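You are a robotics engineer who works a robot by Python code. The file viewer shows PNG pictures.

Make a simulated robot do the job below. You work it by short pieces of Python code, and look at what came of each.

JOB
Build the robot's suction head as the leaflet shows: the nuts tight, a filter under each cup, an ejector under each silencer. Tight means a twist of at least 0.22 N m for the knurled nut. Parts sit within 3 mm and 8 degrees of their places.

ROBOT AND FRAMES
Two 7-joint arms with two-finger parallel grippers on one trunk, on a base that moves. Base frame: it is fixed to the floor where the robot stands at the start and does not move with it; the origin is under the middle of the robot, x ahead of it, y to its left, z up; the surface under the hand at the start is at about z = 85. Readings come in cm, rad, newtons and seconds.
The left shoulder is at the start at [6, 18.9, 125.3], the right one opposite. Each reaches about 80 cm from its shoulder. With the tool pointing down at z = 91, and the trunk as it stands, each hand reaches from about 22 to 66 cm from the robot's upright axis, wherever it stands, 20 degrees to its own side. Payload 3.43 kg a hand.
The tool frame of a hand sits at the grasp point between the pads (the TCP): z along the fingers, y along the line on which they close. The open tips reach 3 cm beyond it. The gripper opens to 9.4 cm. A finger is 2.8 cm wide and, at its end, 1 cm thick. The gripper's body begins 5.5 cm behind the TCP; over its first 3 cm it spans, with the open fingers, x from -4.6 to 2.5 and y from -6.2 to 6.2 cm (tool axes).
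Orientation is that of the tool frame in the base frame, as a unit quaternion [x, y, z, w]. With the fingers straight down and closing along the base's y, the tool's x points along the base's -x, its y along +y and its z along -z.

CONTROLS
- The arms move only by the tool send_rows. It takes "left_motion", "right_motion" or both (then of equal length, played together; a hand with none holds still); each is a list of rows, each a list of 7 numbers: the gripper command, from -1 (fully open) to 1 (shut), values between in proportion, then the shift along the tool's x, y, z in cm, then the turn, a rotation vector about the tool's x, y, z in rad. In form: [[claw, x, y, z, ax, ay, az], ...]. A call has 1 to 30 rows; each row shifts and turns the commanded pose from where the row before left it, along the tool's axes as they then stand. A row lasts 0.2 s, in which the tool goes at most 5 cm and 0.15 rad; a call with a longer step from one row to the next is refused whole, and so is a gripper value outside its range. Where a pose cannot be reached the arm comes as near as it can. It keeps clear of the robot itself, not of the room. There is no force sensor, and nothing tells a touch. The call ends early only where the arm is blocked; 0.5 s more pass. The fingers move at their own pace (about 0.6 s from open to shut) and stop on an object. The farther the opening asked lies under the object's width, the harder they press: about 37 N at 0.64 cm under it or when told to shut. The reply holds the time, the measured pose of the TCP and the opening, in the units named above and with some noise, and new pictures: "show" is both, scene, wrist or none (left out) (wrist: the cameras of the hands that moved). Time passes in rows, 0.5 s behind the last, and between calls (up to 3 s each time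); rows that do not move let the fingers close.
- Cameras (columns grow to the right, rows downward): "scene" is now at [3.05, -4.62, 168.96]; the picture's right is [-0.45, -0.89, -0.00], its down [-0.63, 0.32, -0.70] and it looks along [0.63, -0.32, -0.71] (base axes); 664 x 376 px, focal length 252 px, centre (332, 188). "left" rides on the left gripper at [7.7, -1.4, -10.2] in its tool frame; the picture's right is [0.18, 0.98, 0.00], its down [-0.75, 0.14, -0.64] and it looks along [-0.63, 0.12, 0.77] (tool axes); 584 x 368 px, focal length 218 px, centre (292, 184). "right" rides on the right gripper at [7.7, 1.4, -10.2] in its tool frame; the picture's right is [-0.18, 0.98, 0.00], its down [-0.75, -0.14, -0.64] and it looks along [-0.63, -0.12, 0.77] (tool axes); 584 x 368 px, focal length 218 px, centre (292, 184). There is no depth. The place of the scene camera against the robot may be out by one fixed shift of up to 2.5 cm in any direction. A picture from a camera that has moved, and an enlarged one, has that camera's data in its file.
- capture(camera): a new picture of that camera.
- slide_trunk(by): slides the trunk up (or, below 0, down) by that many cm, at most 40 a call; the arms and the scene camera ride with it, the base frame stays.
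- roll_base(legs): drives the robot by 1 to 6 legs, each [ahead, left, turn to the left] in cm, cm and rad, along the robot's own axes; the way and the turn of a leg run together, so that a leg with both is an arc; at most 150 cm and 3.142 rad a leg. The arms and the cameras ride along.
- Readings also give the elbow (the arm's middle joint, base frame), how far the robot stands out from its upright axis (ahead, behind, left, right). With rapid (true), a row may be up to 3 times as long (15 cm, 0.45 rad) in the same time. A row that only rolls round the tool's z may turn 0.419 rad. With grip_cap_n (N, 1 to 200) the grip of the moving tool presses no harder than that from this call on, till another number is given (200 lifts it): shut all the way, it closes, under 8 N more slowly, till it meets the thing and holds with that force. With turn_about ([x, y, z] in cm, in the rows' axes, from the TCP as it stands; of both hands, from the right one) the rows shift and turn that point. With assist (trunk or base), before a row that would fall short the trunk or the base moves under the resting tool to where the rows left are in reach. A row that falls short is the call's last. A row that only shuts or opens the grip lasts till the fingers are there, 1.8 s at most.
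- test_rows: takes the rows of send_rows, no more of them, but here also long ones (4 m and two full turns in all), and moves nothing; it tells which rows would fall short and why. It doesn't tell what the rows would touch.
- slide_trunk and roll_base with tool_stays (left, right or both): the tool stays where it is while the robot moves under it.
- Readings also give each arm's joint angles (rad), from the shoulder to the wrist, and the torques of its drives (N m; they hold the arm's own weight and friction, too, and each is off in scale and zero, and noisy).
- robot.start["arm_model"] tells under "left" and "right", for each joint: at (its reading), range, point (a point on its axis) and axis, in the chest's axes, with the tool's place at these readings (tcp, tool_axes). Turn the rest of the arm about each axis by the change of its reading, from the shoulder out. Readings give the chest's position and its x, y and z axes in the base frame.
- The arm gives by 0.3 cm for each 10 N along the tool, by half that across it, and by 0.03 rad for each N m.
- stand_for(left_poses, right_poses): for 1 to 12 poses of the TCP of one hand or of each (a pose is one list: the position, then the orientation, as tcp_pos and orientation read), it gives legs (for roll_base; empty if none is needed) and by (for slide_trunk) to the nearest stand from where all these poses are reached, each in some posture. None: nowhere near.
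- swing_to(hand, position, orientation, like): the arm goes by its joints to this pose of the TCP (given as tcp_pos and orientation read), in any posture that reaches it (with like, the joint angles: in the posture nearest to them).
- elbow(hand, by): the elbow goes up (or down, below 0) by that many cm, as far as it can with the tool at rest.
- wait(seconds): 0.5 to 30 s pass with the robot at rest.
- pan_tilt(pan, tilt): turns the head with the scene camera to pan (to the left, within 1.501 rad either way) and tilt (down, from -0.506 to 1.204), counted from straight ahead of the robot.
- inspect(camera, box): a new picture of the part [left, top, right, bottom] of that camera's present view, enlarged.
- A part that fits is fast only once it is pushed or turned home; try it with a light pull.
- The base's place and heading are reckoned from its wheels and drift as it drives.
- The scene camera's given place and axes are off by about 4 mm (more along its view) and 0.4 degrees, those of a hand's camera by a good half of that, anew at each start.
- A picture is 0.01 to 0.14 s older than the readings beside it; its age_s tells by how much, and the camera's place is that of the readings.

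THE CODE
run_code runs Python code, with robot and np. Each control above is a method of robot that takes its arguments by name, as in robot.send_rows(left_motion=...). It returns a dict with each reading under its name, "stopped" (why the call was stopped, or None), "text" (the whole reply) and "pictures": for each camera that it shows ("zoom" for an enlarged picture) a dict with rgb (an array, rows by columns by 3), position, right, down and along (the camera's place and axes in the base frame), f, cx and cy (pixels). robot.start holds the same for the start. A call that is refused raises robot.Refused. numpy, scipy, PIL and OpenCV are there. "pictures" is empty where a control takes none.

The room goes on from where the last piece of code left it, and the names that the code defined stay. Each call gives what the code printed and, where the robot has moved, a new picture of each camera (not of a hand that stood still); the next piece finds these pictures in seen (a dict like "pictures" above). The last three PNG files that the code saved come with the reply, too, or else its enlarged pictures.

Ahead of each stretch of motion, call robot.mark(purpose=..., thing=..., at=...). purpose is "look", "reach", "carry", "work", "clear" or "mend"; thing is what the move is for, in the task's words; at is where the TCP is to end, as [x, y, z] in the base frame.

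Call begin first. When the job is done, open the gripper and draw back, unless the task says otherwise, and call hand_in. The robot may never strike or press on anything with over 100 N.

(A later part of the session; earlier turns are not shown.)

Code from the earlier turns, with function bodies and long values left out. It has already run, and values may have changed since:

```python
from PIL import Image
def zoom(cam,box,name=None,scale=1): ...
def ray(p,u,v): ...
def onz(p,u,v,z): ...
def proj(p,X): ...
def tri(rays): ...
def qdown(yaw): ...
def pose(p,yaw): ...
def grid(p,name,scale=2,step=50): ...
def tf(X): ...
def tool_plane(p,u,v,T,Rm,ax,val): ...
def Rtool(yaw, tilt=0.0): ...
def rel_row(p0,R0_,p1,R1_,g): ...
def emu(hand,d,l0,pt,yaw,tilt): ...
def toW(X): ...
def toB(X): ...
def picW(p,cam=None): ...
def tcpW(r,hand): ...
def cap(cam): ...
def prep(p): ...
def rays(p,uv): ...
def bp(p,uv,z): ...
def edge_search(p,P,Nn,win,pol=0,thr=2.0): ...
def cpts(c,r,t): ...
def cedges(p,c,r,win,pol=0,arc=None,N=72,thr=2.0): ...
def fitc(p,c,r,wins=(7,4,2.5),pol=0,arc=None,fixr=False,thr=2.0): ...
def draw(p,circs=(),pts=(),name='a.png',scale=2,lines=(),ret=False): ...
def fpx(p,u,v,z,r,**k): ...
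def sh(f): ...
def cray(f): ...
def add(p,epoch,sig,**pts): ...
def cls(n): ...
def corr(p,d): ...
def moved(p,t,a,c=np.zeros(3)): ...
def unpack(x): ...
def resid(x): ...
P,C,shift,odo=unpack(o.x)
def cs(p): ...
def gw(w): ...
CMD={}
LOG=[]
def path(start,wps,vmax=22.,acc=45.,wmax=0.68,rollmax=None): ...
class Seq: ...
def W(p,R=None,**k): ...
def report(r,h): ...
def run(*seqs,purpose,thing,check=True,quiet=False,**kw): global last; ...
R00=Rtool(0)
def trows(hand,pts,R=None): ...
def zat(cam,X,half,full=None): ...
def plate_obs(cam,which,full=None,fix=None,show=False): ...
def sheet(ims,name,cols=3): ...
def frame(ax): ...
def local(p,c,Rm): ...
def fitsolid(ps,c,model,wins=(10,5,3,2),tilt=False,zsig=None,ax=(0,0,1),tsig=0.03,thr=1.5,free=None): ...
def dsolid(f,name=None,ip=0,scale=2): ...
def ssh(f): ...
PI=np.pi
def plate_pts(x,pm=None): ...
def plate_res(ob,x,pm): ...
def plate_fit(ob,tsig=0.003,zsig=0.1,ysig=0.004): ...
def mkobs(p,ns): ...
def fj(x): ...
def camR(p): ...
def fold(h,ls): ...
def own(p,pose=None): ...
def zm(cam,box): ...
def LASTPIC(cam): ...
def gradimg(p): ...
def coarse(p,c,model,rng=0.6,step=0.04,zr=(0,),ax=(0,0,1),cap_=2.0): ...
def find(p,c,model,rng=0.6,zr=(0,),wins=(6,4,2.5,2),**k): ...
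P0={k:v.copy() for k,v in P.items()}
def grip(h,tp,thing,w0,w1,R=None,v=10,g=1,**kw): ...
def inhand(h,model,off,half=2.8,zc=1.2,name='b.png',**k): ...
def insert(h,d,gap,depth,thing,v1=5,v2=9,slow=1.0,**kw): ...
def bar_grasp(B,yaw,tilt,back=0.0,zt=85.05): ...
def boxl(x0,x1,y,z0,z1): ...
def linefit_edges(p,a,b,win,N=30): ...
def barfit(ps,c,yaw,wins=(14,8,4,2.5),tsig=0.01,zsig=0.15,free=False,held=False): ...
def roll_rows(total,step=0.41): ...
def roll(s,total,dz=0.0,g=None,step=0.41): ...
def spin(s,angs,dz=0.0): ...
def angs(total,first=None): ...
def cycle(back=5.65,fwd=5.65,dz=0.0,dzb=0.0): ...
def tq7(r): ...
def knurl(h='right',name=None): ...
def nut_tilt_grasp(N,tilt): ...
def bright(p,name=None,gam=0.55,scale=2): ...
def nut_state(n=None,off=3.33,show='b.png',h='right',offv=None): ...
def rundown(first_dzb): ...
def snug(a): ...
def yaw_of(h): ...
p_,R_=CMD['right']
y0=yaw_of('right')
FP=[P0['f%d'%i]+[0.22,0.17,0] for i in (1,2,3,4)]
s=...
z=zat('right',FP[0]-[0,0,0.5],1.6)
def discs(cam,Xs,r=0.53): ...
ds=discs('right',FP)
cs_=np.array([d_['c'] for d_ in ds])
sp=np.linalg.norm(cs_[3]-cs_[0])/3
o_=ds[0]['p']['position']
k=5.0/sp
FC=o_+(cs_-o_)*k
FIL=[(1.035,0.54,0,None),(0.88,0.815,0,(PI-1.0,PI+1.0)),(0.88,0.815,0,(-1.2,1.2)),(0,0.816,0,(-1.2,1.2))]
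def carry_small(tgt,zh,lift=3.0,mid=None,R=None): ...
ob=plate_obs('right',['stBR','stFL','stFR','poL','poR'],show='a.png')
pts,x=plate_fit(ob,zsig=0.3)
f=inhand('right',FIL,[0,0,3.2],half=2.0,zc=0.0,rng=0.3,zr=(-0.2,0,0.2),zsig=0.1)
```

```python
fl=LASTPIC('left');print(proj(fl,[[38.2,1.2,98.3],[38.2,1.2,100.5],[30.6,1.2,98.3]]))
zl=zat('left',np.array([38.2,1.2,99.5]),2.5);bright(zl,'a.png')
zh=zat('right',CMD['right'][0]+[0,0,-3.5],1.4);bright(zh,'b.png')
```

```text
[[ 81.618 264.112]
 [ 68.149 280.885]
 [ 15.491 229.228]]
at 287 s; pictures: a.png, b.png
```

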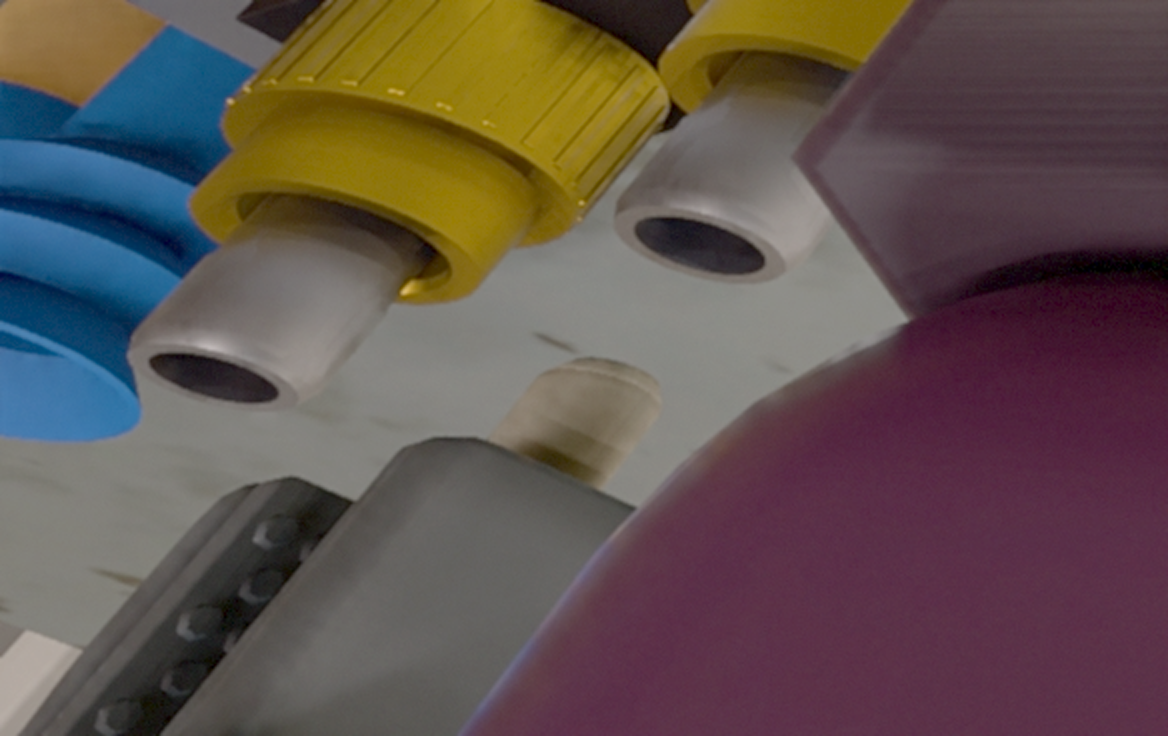

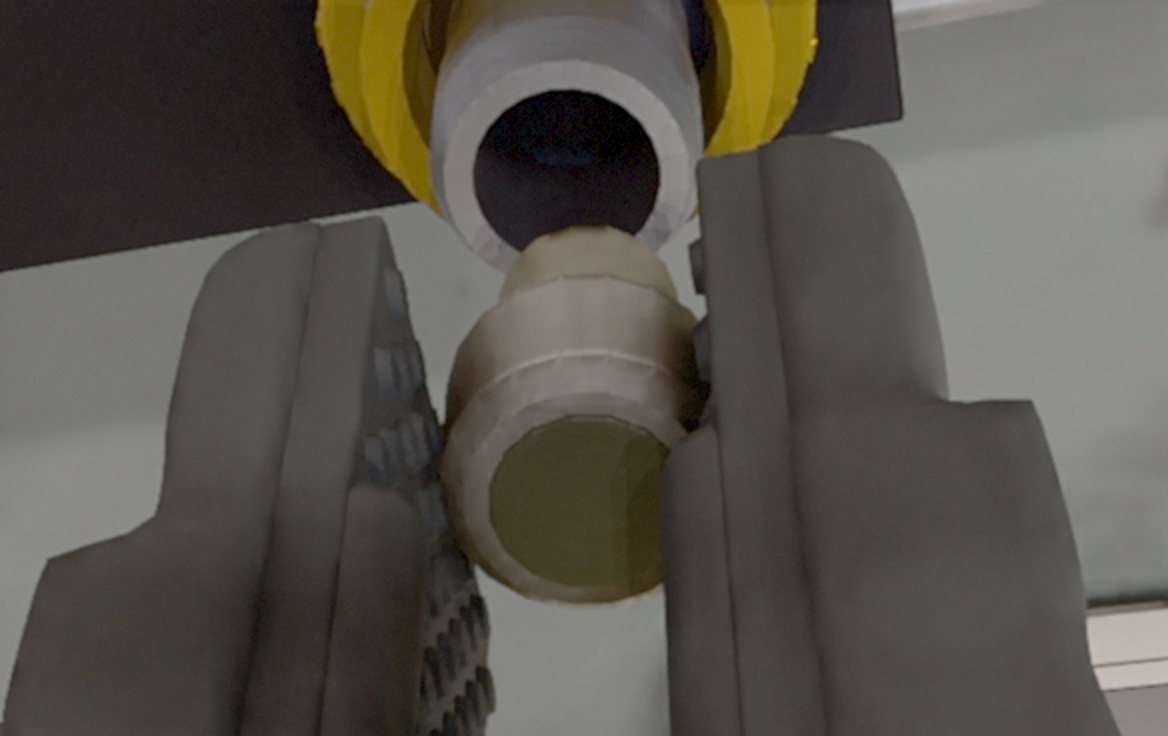

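```python
def onplane(p,u,v,X0):
    o,d=ray(p,u,v);n=(X0-o)*[1,1,0];n/=np.linalg.norm(n);X=o+d*((X0-o)@n)/(d@n);t=np.array([-n[1],n[0],0]);return (X-X0)@t,X[2]
X0=np.array([38.15,1.25,98.3])
for n,uv in dict(hole=(699,246),holeL=(635,228),holeR=(764,263),l1=(497,437),l2=(524,394),r1=(604,484),r2=(652,420),tip=(612,361),fingL=(408,447),fingEdge=(560,470)).items():
    print(n,np.round(onplane(zl,uv[0]/2,uv[1]/2,X0),3))
n=(X0-zl['position'])*[1,1,0];n/=np.linalg.norm(n);print('t',[-n[1],n[0]])
g=fitc(zh,pts['stBL'],0.6,pol=1,arc=(PI-2,PI+2),fixr=True);print(sh(g),pts['stBL'])
```

```text
hole [ 0.151 98.093]
holeL [-0.431 98.13 ]
holeR [ 0.747 98.044]
l1 [ -0.197 100.34 ]
l2 [-0.253 99.91 ]
r1 [  0.825 100.462]
r2 [ 0.815 99.789]
tip [ 0.185 99.386]
fingL [ -0.748 100.642]
fingEdge [  0.431 100.456]
t [np.float64(0.9253913776726674), np.float64(0.3790129260712394)]
[38.183  1.158 98.476] r=0.600 rms=0.31 n=72 [38.192  1.155 98.476]
at 287 s; pictures: none, as the robot has not moved
```

```python
p_,R_=CMD['right'];d=np.array([-0.11,-0.10,0])
r=run(Seq('right').go(W(p_+d+[0,0,-1.2],v=5)),purpose='carry',thing='filter')
zl=zat('left',np.array([38.2,1.2,99.3]),2.5);bright(zl,'a.png')
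ob=plate_obs('right',['stBR','poL','poR']);pts,x=plate_fit(ob,zsig=0.3)
f=inhand('right',FIL,[0,0,3.2],half=2.0,zc=0.0,rng=0.3,zsig=0.004);print(pts['stBL']-f['c'])
```

```text
right t=288.3 stopped: None tcp [ 38.035   1.098 102.92 ] err [-0.083 -0.065 -0.28 ] roterr [ 0.001  0.003 -0.003] w 1.52 q [-0.555  0.785 -0.124  2.066  0.003  0.414  0.552] tq [  0.51 -12.49  -7.67  -3.57  -0.01   0.11  -0.05] chest z 125.21
stBR 40 [38.29  -6.902 98.29 ] r=0.616 rms=0.14 n=72 | [38.285 -6.898 98.29 ] r=0.808 rms=0.19 n=48
poL 40 [34.441  9.112 93.89 ] r=0.977 rms=0.09 n=72 | [34.439  9.108 93.89 ] r=1.266 rms=0.12 n=72
poR 36 [ 34.398 -14.727  93.89 ] r=0.952 rms=0.42 n=56 | [ 34.394 -14.728  93.89 ] r=1.287 rms=0.49 n=49
plate [34.4   -2.782 98.5  ] [-1.336  2.48   5.221] mrad rms 0.68
held [ 38.184   1.168 100.   ] axis [-0. -0.  1.] 41/54:0.64 8/11:0.67 20/24:0.52 12/22:0.70 sc0.77 tool [-0.067  0.006  3.2  ]
[ 0.02   0.045 -1.51 ]
at 288 s; pictures: scene, right, a.png, b.png
```

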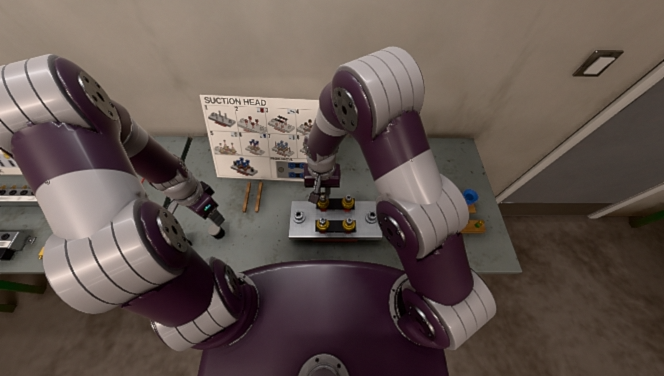

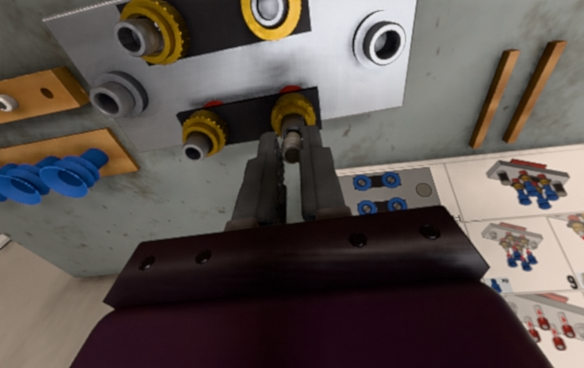

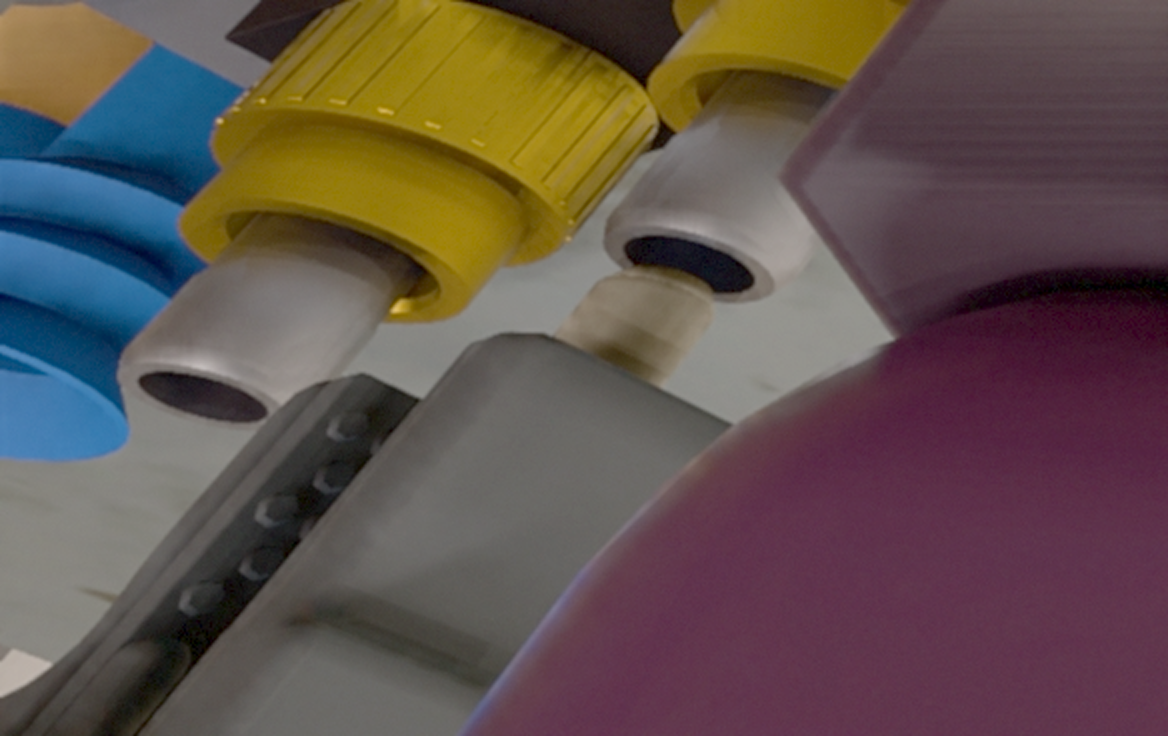

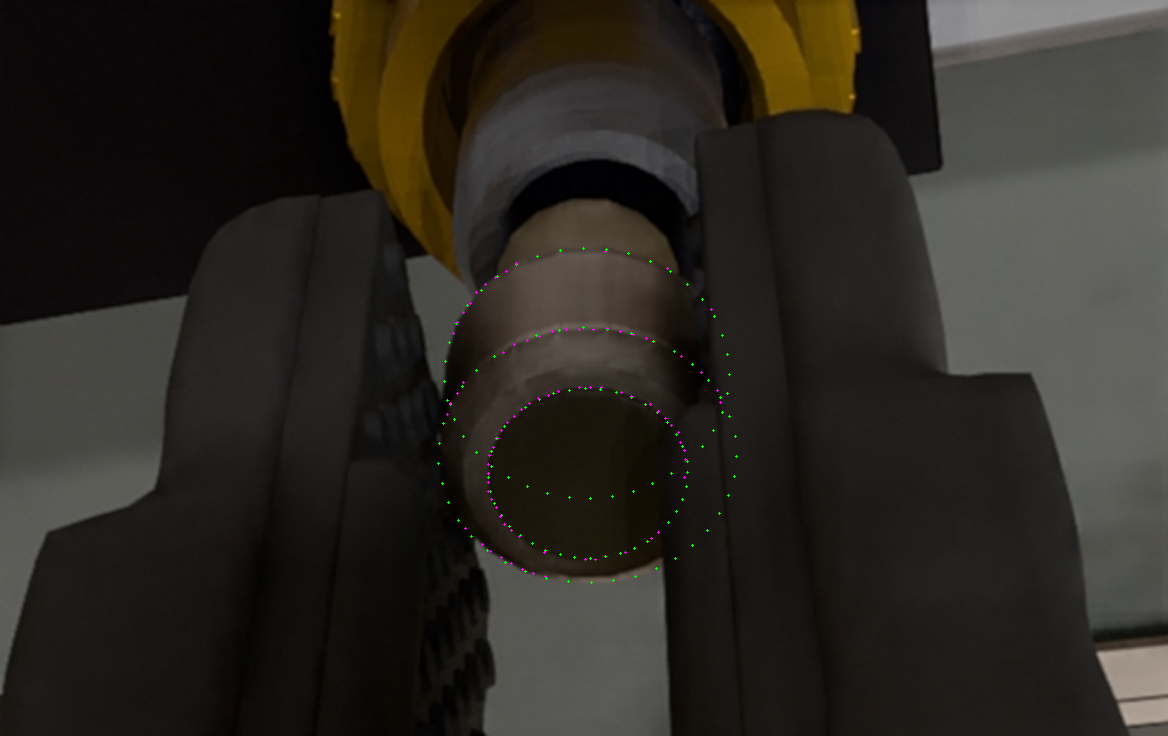

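```python
p_,R_=CMD['right']
r=run(Seq('right').go(W(p_+[0.01,0.025,-1.82],v=2.5)),purpose='carry',thing='filter')
zl=zat('left',np.array([38.2,1.2,99.0]),2.5);bright(zl,'a.png')
ob=plate_obs('right',['stBR','poL']);pts,x=plate_fit(ob,zsig=0.3)
f=inhand('right',FIL,[0,0,3.2],half=2.0,zc=0.0,rng=0.3,zsig=0.004);print(pts['stBL']-f['c'])
```

```text
right t=289.3 stopped: None tcp [ 38.062   1.174 101.38 ] err [-0.066 -0.014 -0.   ] roterr [ 0.     0.    -0.003] w 1.52 q [-0.553  0.822 -0.106  2.049  0.002  0.375  0.553] tq [ 0.48 -9.32 -5.47 -2.55  0.12 -0.12  0.02] chest z 125.29
stBR 40 [38.089 -6.708 98.29 ] r=0.603 rms=0.15 n=72 | [38.085 -6.705 98.29 ] r=0.791 rms=0.23 n=39
poL 40 [34.328  9.011 93.89 ] r=0.962 rms=0.08 n=72 | [34.326  9.007 93.89 ] r=1.246 rms=0.12 n=72
plate [34.342 -2.774 98.207] [-0.1    1.704  0.681] mrad rms 0.51
held [38.195  1.193 98.181] axis [ 0. -0.  1.] 43/54:0.63 8/13:0.42 23/24:0.61 20/23:0.63 sc0.78 tool [-0.067  0.006  3.199]
[-0.053  0.032  0.03 ]
at 289 s; pictures: scene, right, a.png, b.png
```

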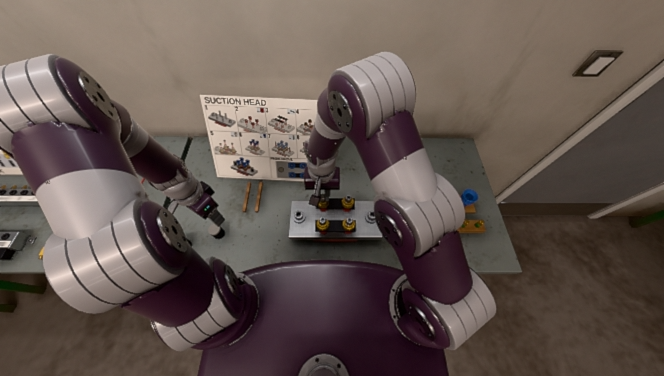

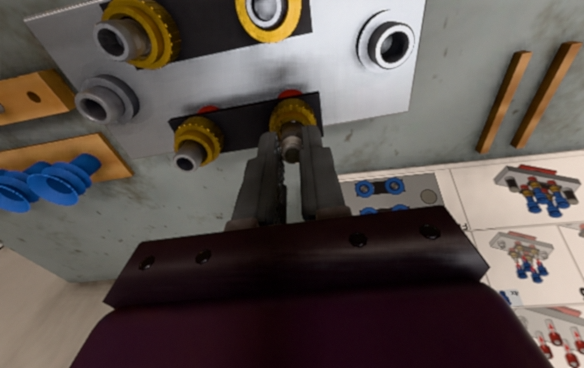

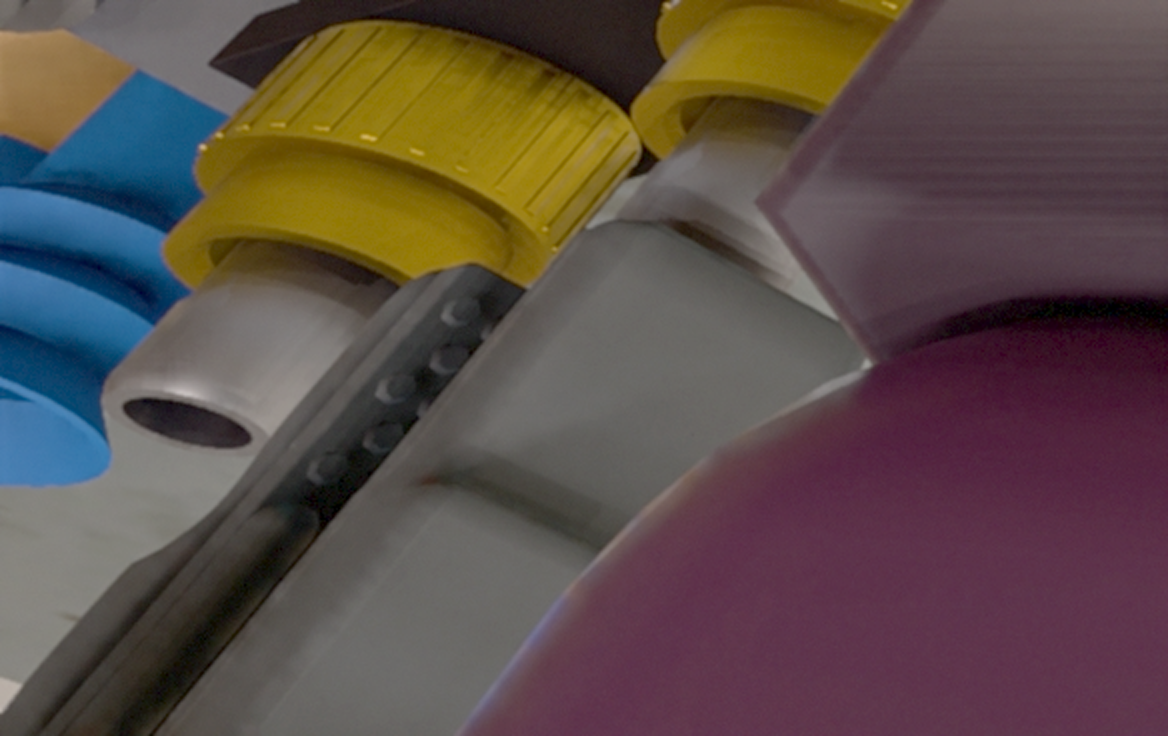

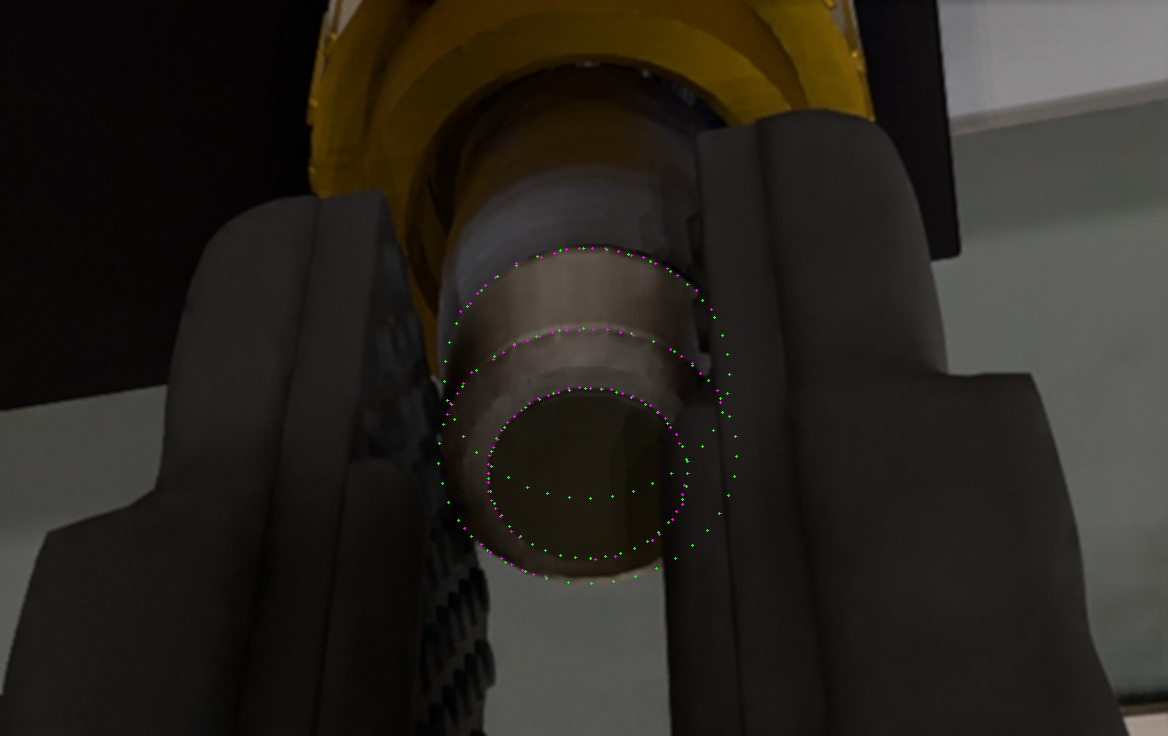

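```python
def realz(l):  # hand height from the two noisy readings
    return (l['tcp'][0][2]+(l['pic']['position'][2]-10.09))/2
print([round(l['pic']['position'][2]-l['tcp'][0][2],2) for l in LOG[-12:]])
def fetch_filter(i,tgt,vis):
    run(Seq('right').hold(1,g=gw(3.2)),purpose='clear',thing='filter',quiet=True)
    p_,R_=CMD['right'];tp=np.array([FC[i][0]+0.04,FC[i][1]+0.02,90.83])
    u=(tp-p_)[:2];u/=np.linalg.norm(u)
    s=Seq('right').go(W(p_+[0,0,3.2],b=1.2,v=14),W(np.r_[tp[:2]-u*6,103.8],b=6),W(tp+[0,0,5],b=3),W(tp,v=10)).hold(1).hold(1,g=1)
    r=run(s,purpose='reach',thing='filter');assert 1.3<r['right_grip_width']<1.9
    off=realz(LOG[-1])-87.31;print('depth in hand',off)
    r=run(carry_small(P[tgt]+[-0.06,-0.05,0],104.0),purpose='carry',thing='filter')
    ob=plate_obs('right',vis,show='a.png');pts,x=plate_fit(ob,zsig=0.3)
    f=inhand('right',FIL,[0,0,off],half=2.0,zc=0.0,rng=0.3,zsig=0.004);d=pts[tgt]-f['c'];print(d)
    return d,off
d,off=fetch_filter(1,'stFL',['stFR','stBR','poL','poR'])
```

```text
[np.float64(10.04), np.float64(10.04), np.float64(10.23), np.float64(10.07), np.float64(10.1), np.float64(10.18), np.float64(10.18), np.float64(10.08), np.float64(10.08), np.float64(10.12), np.float64(10.17), np.float64(10.12)]
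right t=295.6 stopped: None tcp [ 33.198 -31.107  90.51 ] err [-0.031  0.159 -0.32 ] roterr [ 0.     0.    -0.003] w 1.49 q [ 0.426  0.719  0.461  1.963 -0.04  -0.003 -0.386] tq [  0.11 -11.74  -6.35  -1.     0.07   0.1   -0.03] chest z 123.32
depth in hand 3.219999999999999
right t=299.4 stopped: None tcp [ 30.521   1.325 103.63 ] err [-0.047  0.097 -0.37 ] roterr [-0.003  0.001 -0.003] w 1.49 q [-0.682  0.401  0.318  2.077 -0.002  0.346  0.684] tq [ 0.24 -9.94 -7.09 -2.66 -0.06 -0.07  0.11] chest z 124.24
stFR 40 [30.601 -6.943 98.29 ] r=0.620 rms=0.14 n=72 | [30.599 -6.941 98.29 ] r=0.812 rms=0.24 n=61
stBR 33 [38.34  -6.959 98.29 ] r=0.609 rms=0.18 n=60 | [38.336 -6.953 98.29 ] r=0.814 rms=0.18 n=49
poL 40 [34.466  9.117 93.89 ] r=0.980 rms=0.09 n=72 | [34.456  9.112 93.89 ] r=1.267 rms=0.19 n=72
poR 36 [ 34.388 -14.773  93.89 ] r=0.936 rms=0.31 n=48 | [ 34.405 -14.804  93.89 ] r=1.267 rms=0.28 n=56
plate [34.277 -2.786 98.564] [-1.404  1.6   -0.289] mrad rms 0.73
held [ 30.644   1.235 100.779] axis [-0. -0.  1.] 46/53:0.64 18/20:0.50 20/23:0.44 16/25:0.68 sc0.76 tool [-0.076  0.008  3.221]
[-0.16  -0.016 -2.21 ]
at 299 s; pictures: scene, right, a.png, b.png
```

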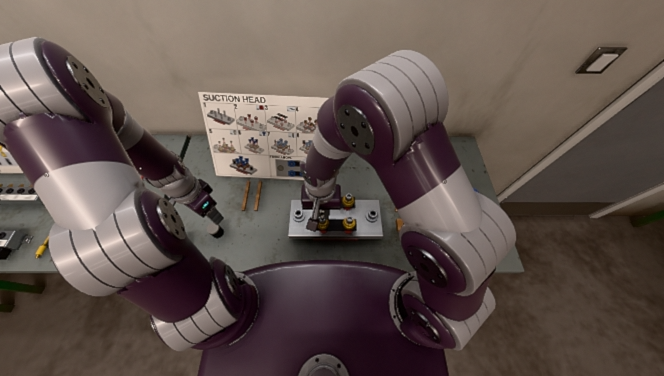

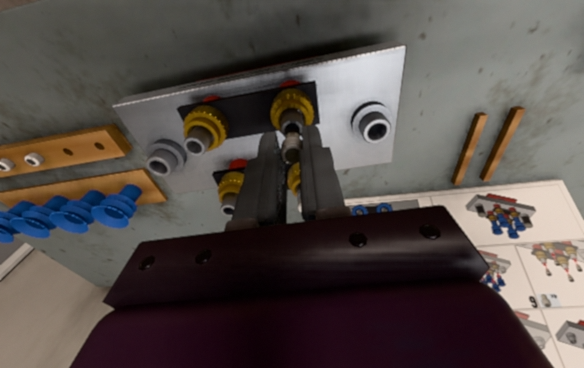

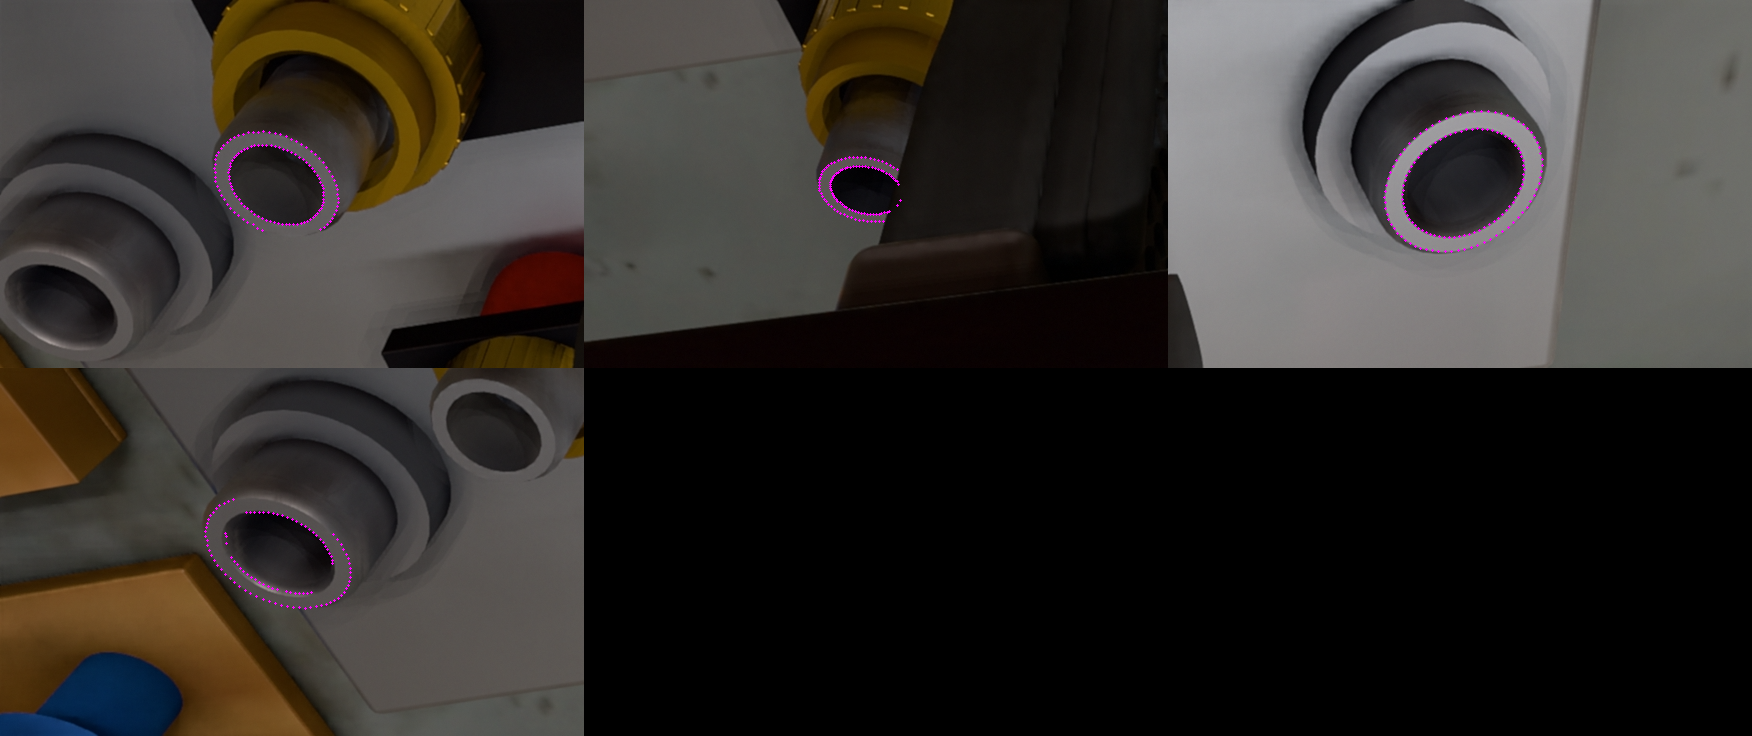

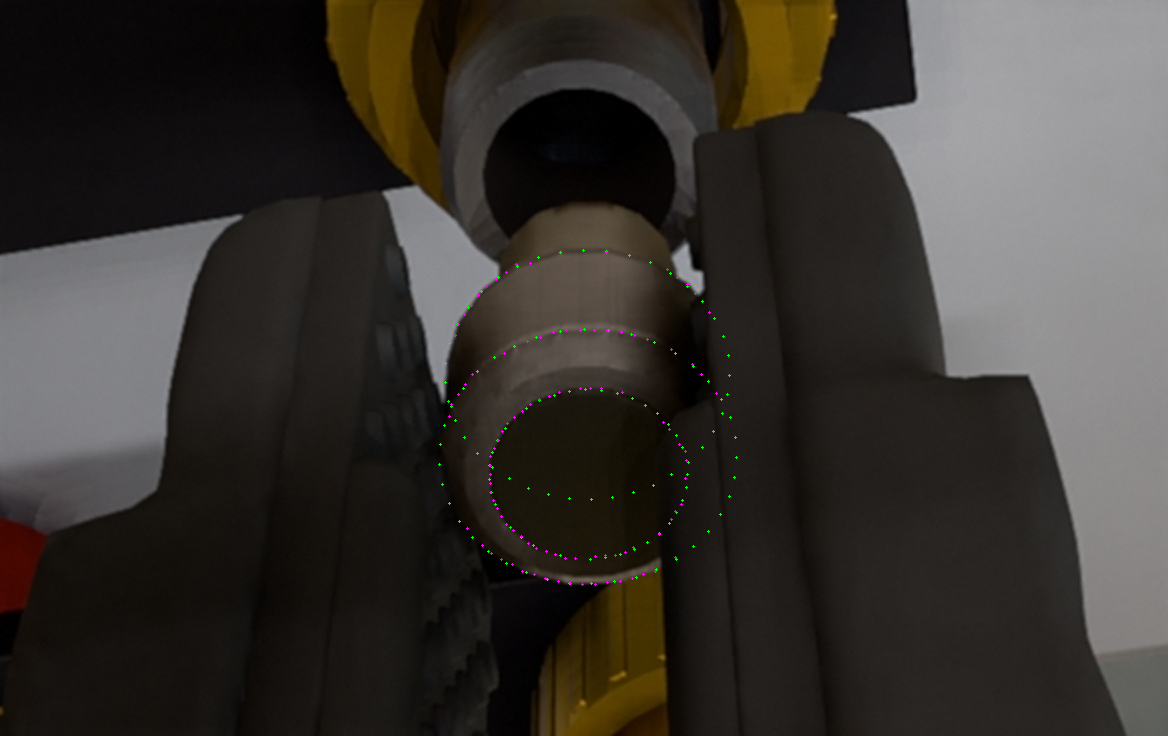

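```python
def seat_filter(d,off,tgt,vis):
    p_,R_=CMD['right'];b=p_+[d[0]*0.9,d[1]*0.9,0]
    r=run(Seq('right').go(W(b-[0,0,0.4],b=0.15,v=3),W(b+[0,0,d[2]-0.28],v=2.5)),purpose='carry',thing='filter')
    ob=plate_obs('right',vis);pts,x=plate_fit(ob,zsig=0.3)
    f=inhand('right',FIL,[0,0,off],half=2.0,zc=0.0,rng=0.3,zsig=0.004);e=pts[tgt]-f['c'];print('left over',e);return e
e=seat_filter(d,off,'stFL',['stFR','poL'])
```

```text
right t=300.9 stopped: None tcp [ 30.488   1.349 101.42 ] err [ 0.064  0.136 -0.09 ] roterr [ 0.001 -0.002 -0.003] w 1.49 q [-0.686  0.454  0.351  2.056 -0.005  0.279  0.691] tq [-0.16 -7.55 -5.46 -2.57 -0.03 -0.21  0.12] chest z 124.18
stFR 40 [30.459 -6.758 98.29 ] r=0.608 rms=0.16 n=72 | [30.457 -6.757 98.29 ] r=0.796 rms=0.23 n=59
poL 40 [34.274  9.01  93.89 ] r=0.964 rms=0.16 n=72 | [34.267  9.006 93.89 ] r=1.247 rms=0.24 n=72
plate [34.268 -2.767 98.28 ] [-2.388 -2.395  0.421] mrad rms 0.58
held [30.497  1.231 98.292] axis [-0. -0.  1.] 46/53:0.61 14/20:0.64 18/22:0.57 22/25:0.62 sc0.79 tool [-0.073  0.018  3.218]
left over [-0.02   0.011 -0.02 ]
at 301 s; pictures: scene, right, b.png
```

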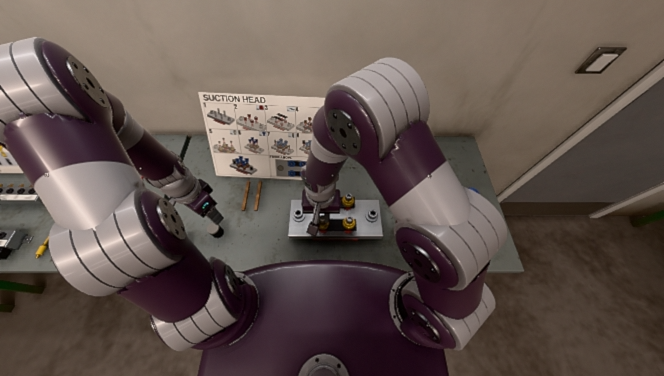

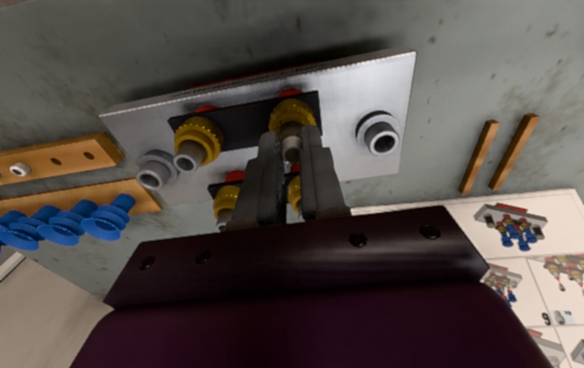

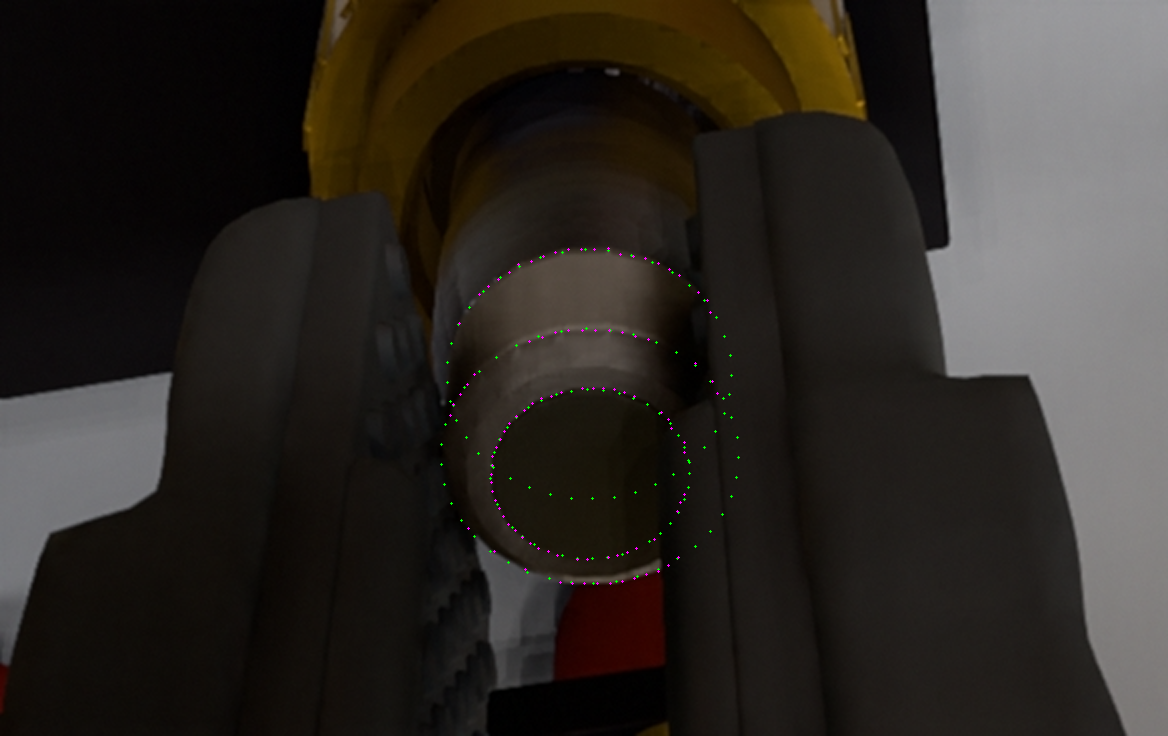

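```python
P.update(plate_pts(np.array([34.36,-2.76,98.4,-0.002,0,0])));PLX=np.array([34.33,-2.78,98.45,-0.002,0,0])
d,off=fetch_filter(2,'stBR',['stFR','poL','poR'])
```

```text
right t=306.9 stopped: None tcp [ 33.374 -36.297  90.48 ] err [ 0.145 -0.031 -0.35 ] roterr [ 0.    -0.006 -0.001] w 1.51 q [ 0.569  0.77   0.496  1.817  0.056  0.054 -0.623] tq [  0.47 -12.55  -6.86  -1.41  -0.06   0.11   0.07] chest z 124.98
depth in hand 3.219999999999999
right t=310.9 stopped: None tcp [ 38.265  -6.84  103.51 ] err [ 0.173 -0.023 -0.49 ] roterr [-0.005 -0.004 -0.001] w 1.5 q [-0.358  0.443  0.361  1.943 -0.009  0.391  0.367] tq [  0.72 -11.22  -7.73  -2.56   0.     0.07   0.02] chest z 124.99
stFR 21 [30.377 -6.761 98.4  ] r=0.619 rms=0.14 n=38 | [30.379 -6.761 98.4  ] r=0.813 rms=0.13 n=37
poL 38 [34.235  9.256 94.   ] r=0.980 rms=0.12 n=63 | [34.23   9.252 94.   ] r=1.270 rms=0.12 n=54
poR 39 [ 34.193 -14.616  94.   ] r=0.977 rms=0.27 n=69 | [ 34.193 -14.615  94.   ] r=1.259 rms=0.16 n=72
plate [34.193 -2.749 98.616] [-1.236  3.293  4.038] mrad rms 0.54
held [ 38.061  -6.811 100.779] axis [-0.  0.  1.] 52/53:0.60 8/15:0.79 19/24:0.56 12/27:0.55 sc0.83 tool [0.031 0.007 3.221]
[-0.073  0.058 -2.191]
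at 311 s; pictures: scene, right, a.png, b.png
```

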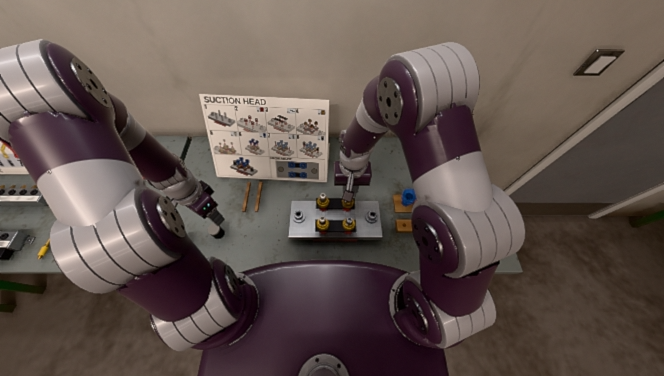

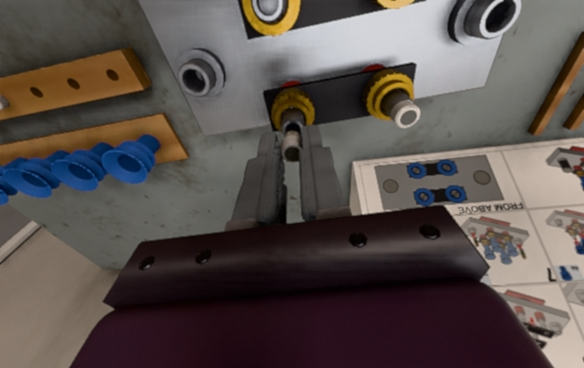

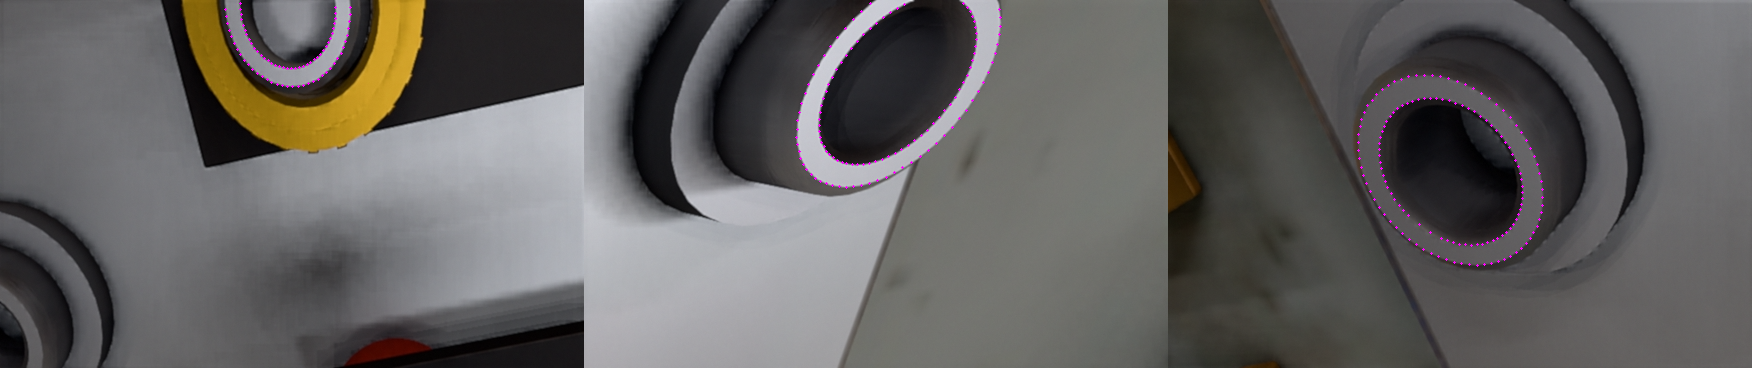

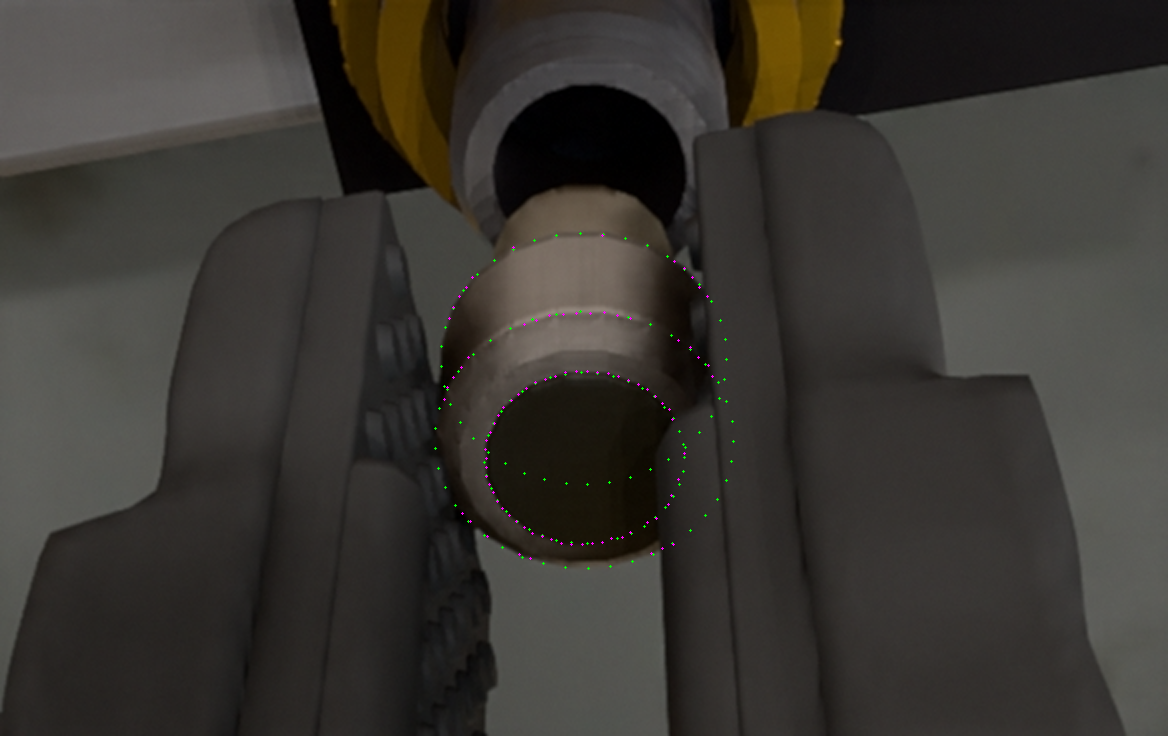

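```python
e=seat_filter(d,off,'stBR',['stFR','poR'])
assert abs(e[2])<0.15 and np.linalg.norm(e[:2])<0.15
Image.open('b.png').save('c.png')
d,off=fetch_filter(3,'stFR',['poL','poR'])
p_,R_=CMD['right'];zh=zat('right',p_+[0,0,-4.5],2.0);c0=np.array([*(p_[:2]+d[:2]),104.0-off+d[2]])
print(c0,sh(fitc(zh,c0,0.6,pol=1,arc=(PI-1.6,PI+1.6),fixr=True,wins=(10,5,2))))
```

```text
right t=312.4 stopped: None tcp [ 38.164  -6.861 101.53 ] err [ 0.138 -0.095  0.001] roterr [-0.002 -0.005 -0.001] w 1.5 q [-0.36   0.492  0.391  1.922 -0.01   0.333  0.368] tq [ 0.5  -7.91 -5.45 -2.33  0.16 -0.14  0.01] chest z 125.1
stFR 24 [30.44  -6.718 98.4  ] r=0.605 rms=0.17 n=43 | [30.44  -6.718 98.4  ] r=0.797 rms=0.14 n=41
poR 39 [ 34.181 -14.456  94.   ] r=0.962 rms=0.19 n=61 | [ 34.181 -14.454  94.   ] r=1.238 rms=0.21 n=72
plate [34.258 -2.734 98.419] [-4.11   8.633  2.806] mrad rms 0.56
held [37.992 -6.745 98.308] axis [0. 0. 1.] 46/50:0.51 9/12:0.77 16/22:0.66 24/25:0.50 sc0.85 tool [0.034 0.021 3.22 ]
left over [ 0.049 -0.005  0.065]
right t=317.8 stopped: None tcp [ 33.299 -41.319  90.43 ] err [ 0.07 -0.05 -0.4 ] roterr [ 0.003  0.003 -0.001] w 1.51 q [ 0.689  0.815  0.485  1.686  0.012  0.157 -0.702] tq [  1.08 -11.55  -7.21  -1.86  -0.01   0.02   0.01] chest z 125.4
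depth in hand 3.144999999999996
right t=321.1 stopped: None tcp [ 30.579  -6.827 103.7  ] err [ 0.087 -0.025 -0.3  ] roterr [ 0.     0.004 -0.001] w 1.51 q [-0.45   0.267  0.496  2.143  0.016  0.234  0.435] tq [ 0.51 -8.04 -6.73 -1.96  0.08 -0.1  -0.07] chest z 125.35
poL 40 [34.315  9.013 94.   ] r=0.967 rms=0.14 n=72 | [34.308  9.007 94.   ] r=1.252 rms=0.18 n=72
poR 40 [ 34.27  -14.659  94.   ] r=0.968 rms=0.26 n=59 | [ 34.261 -14.652  94.   ] r=1.257 rms=0.36 n=70
plate [34.25  -2.79  98.465] [-4.028 -3.557  0.003] mrad rms 0.50
held [ 30.457  -6.784 100.854] axis [-0.  0.  1.] 41/53:0.54 19/20:0.49 20/23:0.40 15/26:0.63 sc0.83 tool [0.035 0.018 3.146]
[-0.023  0.009 -2.375]
[30.469 -6.793 98.48 ] [30.414 -6.793 98.48 ] r=0.600 rms=0.35 n=68
at 321 s; pictures: scene, right, c.png, a.png, b.png
```

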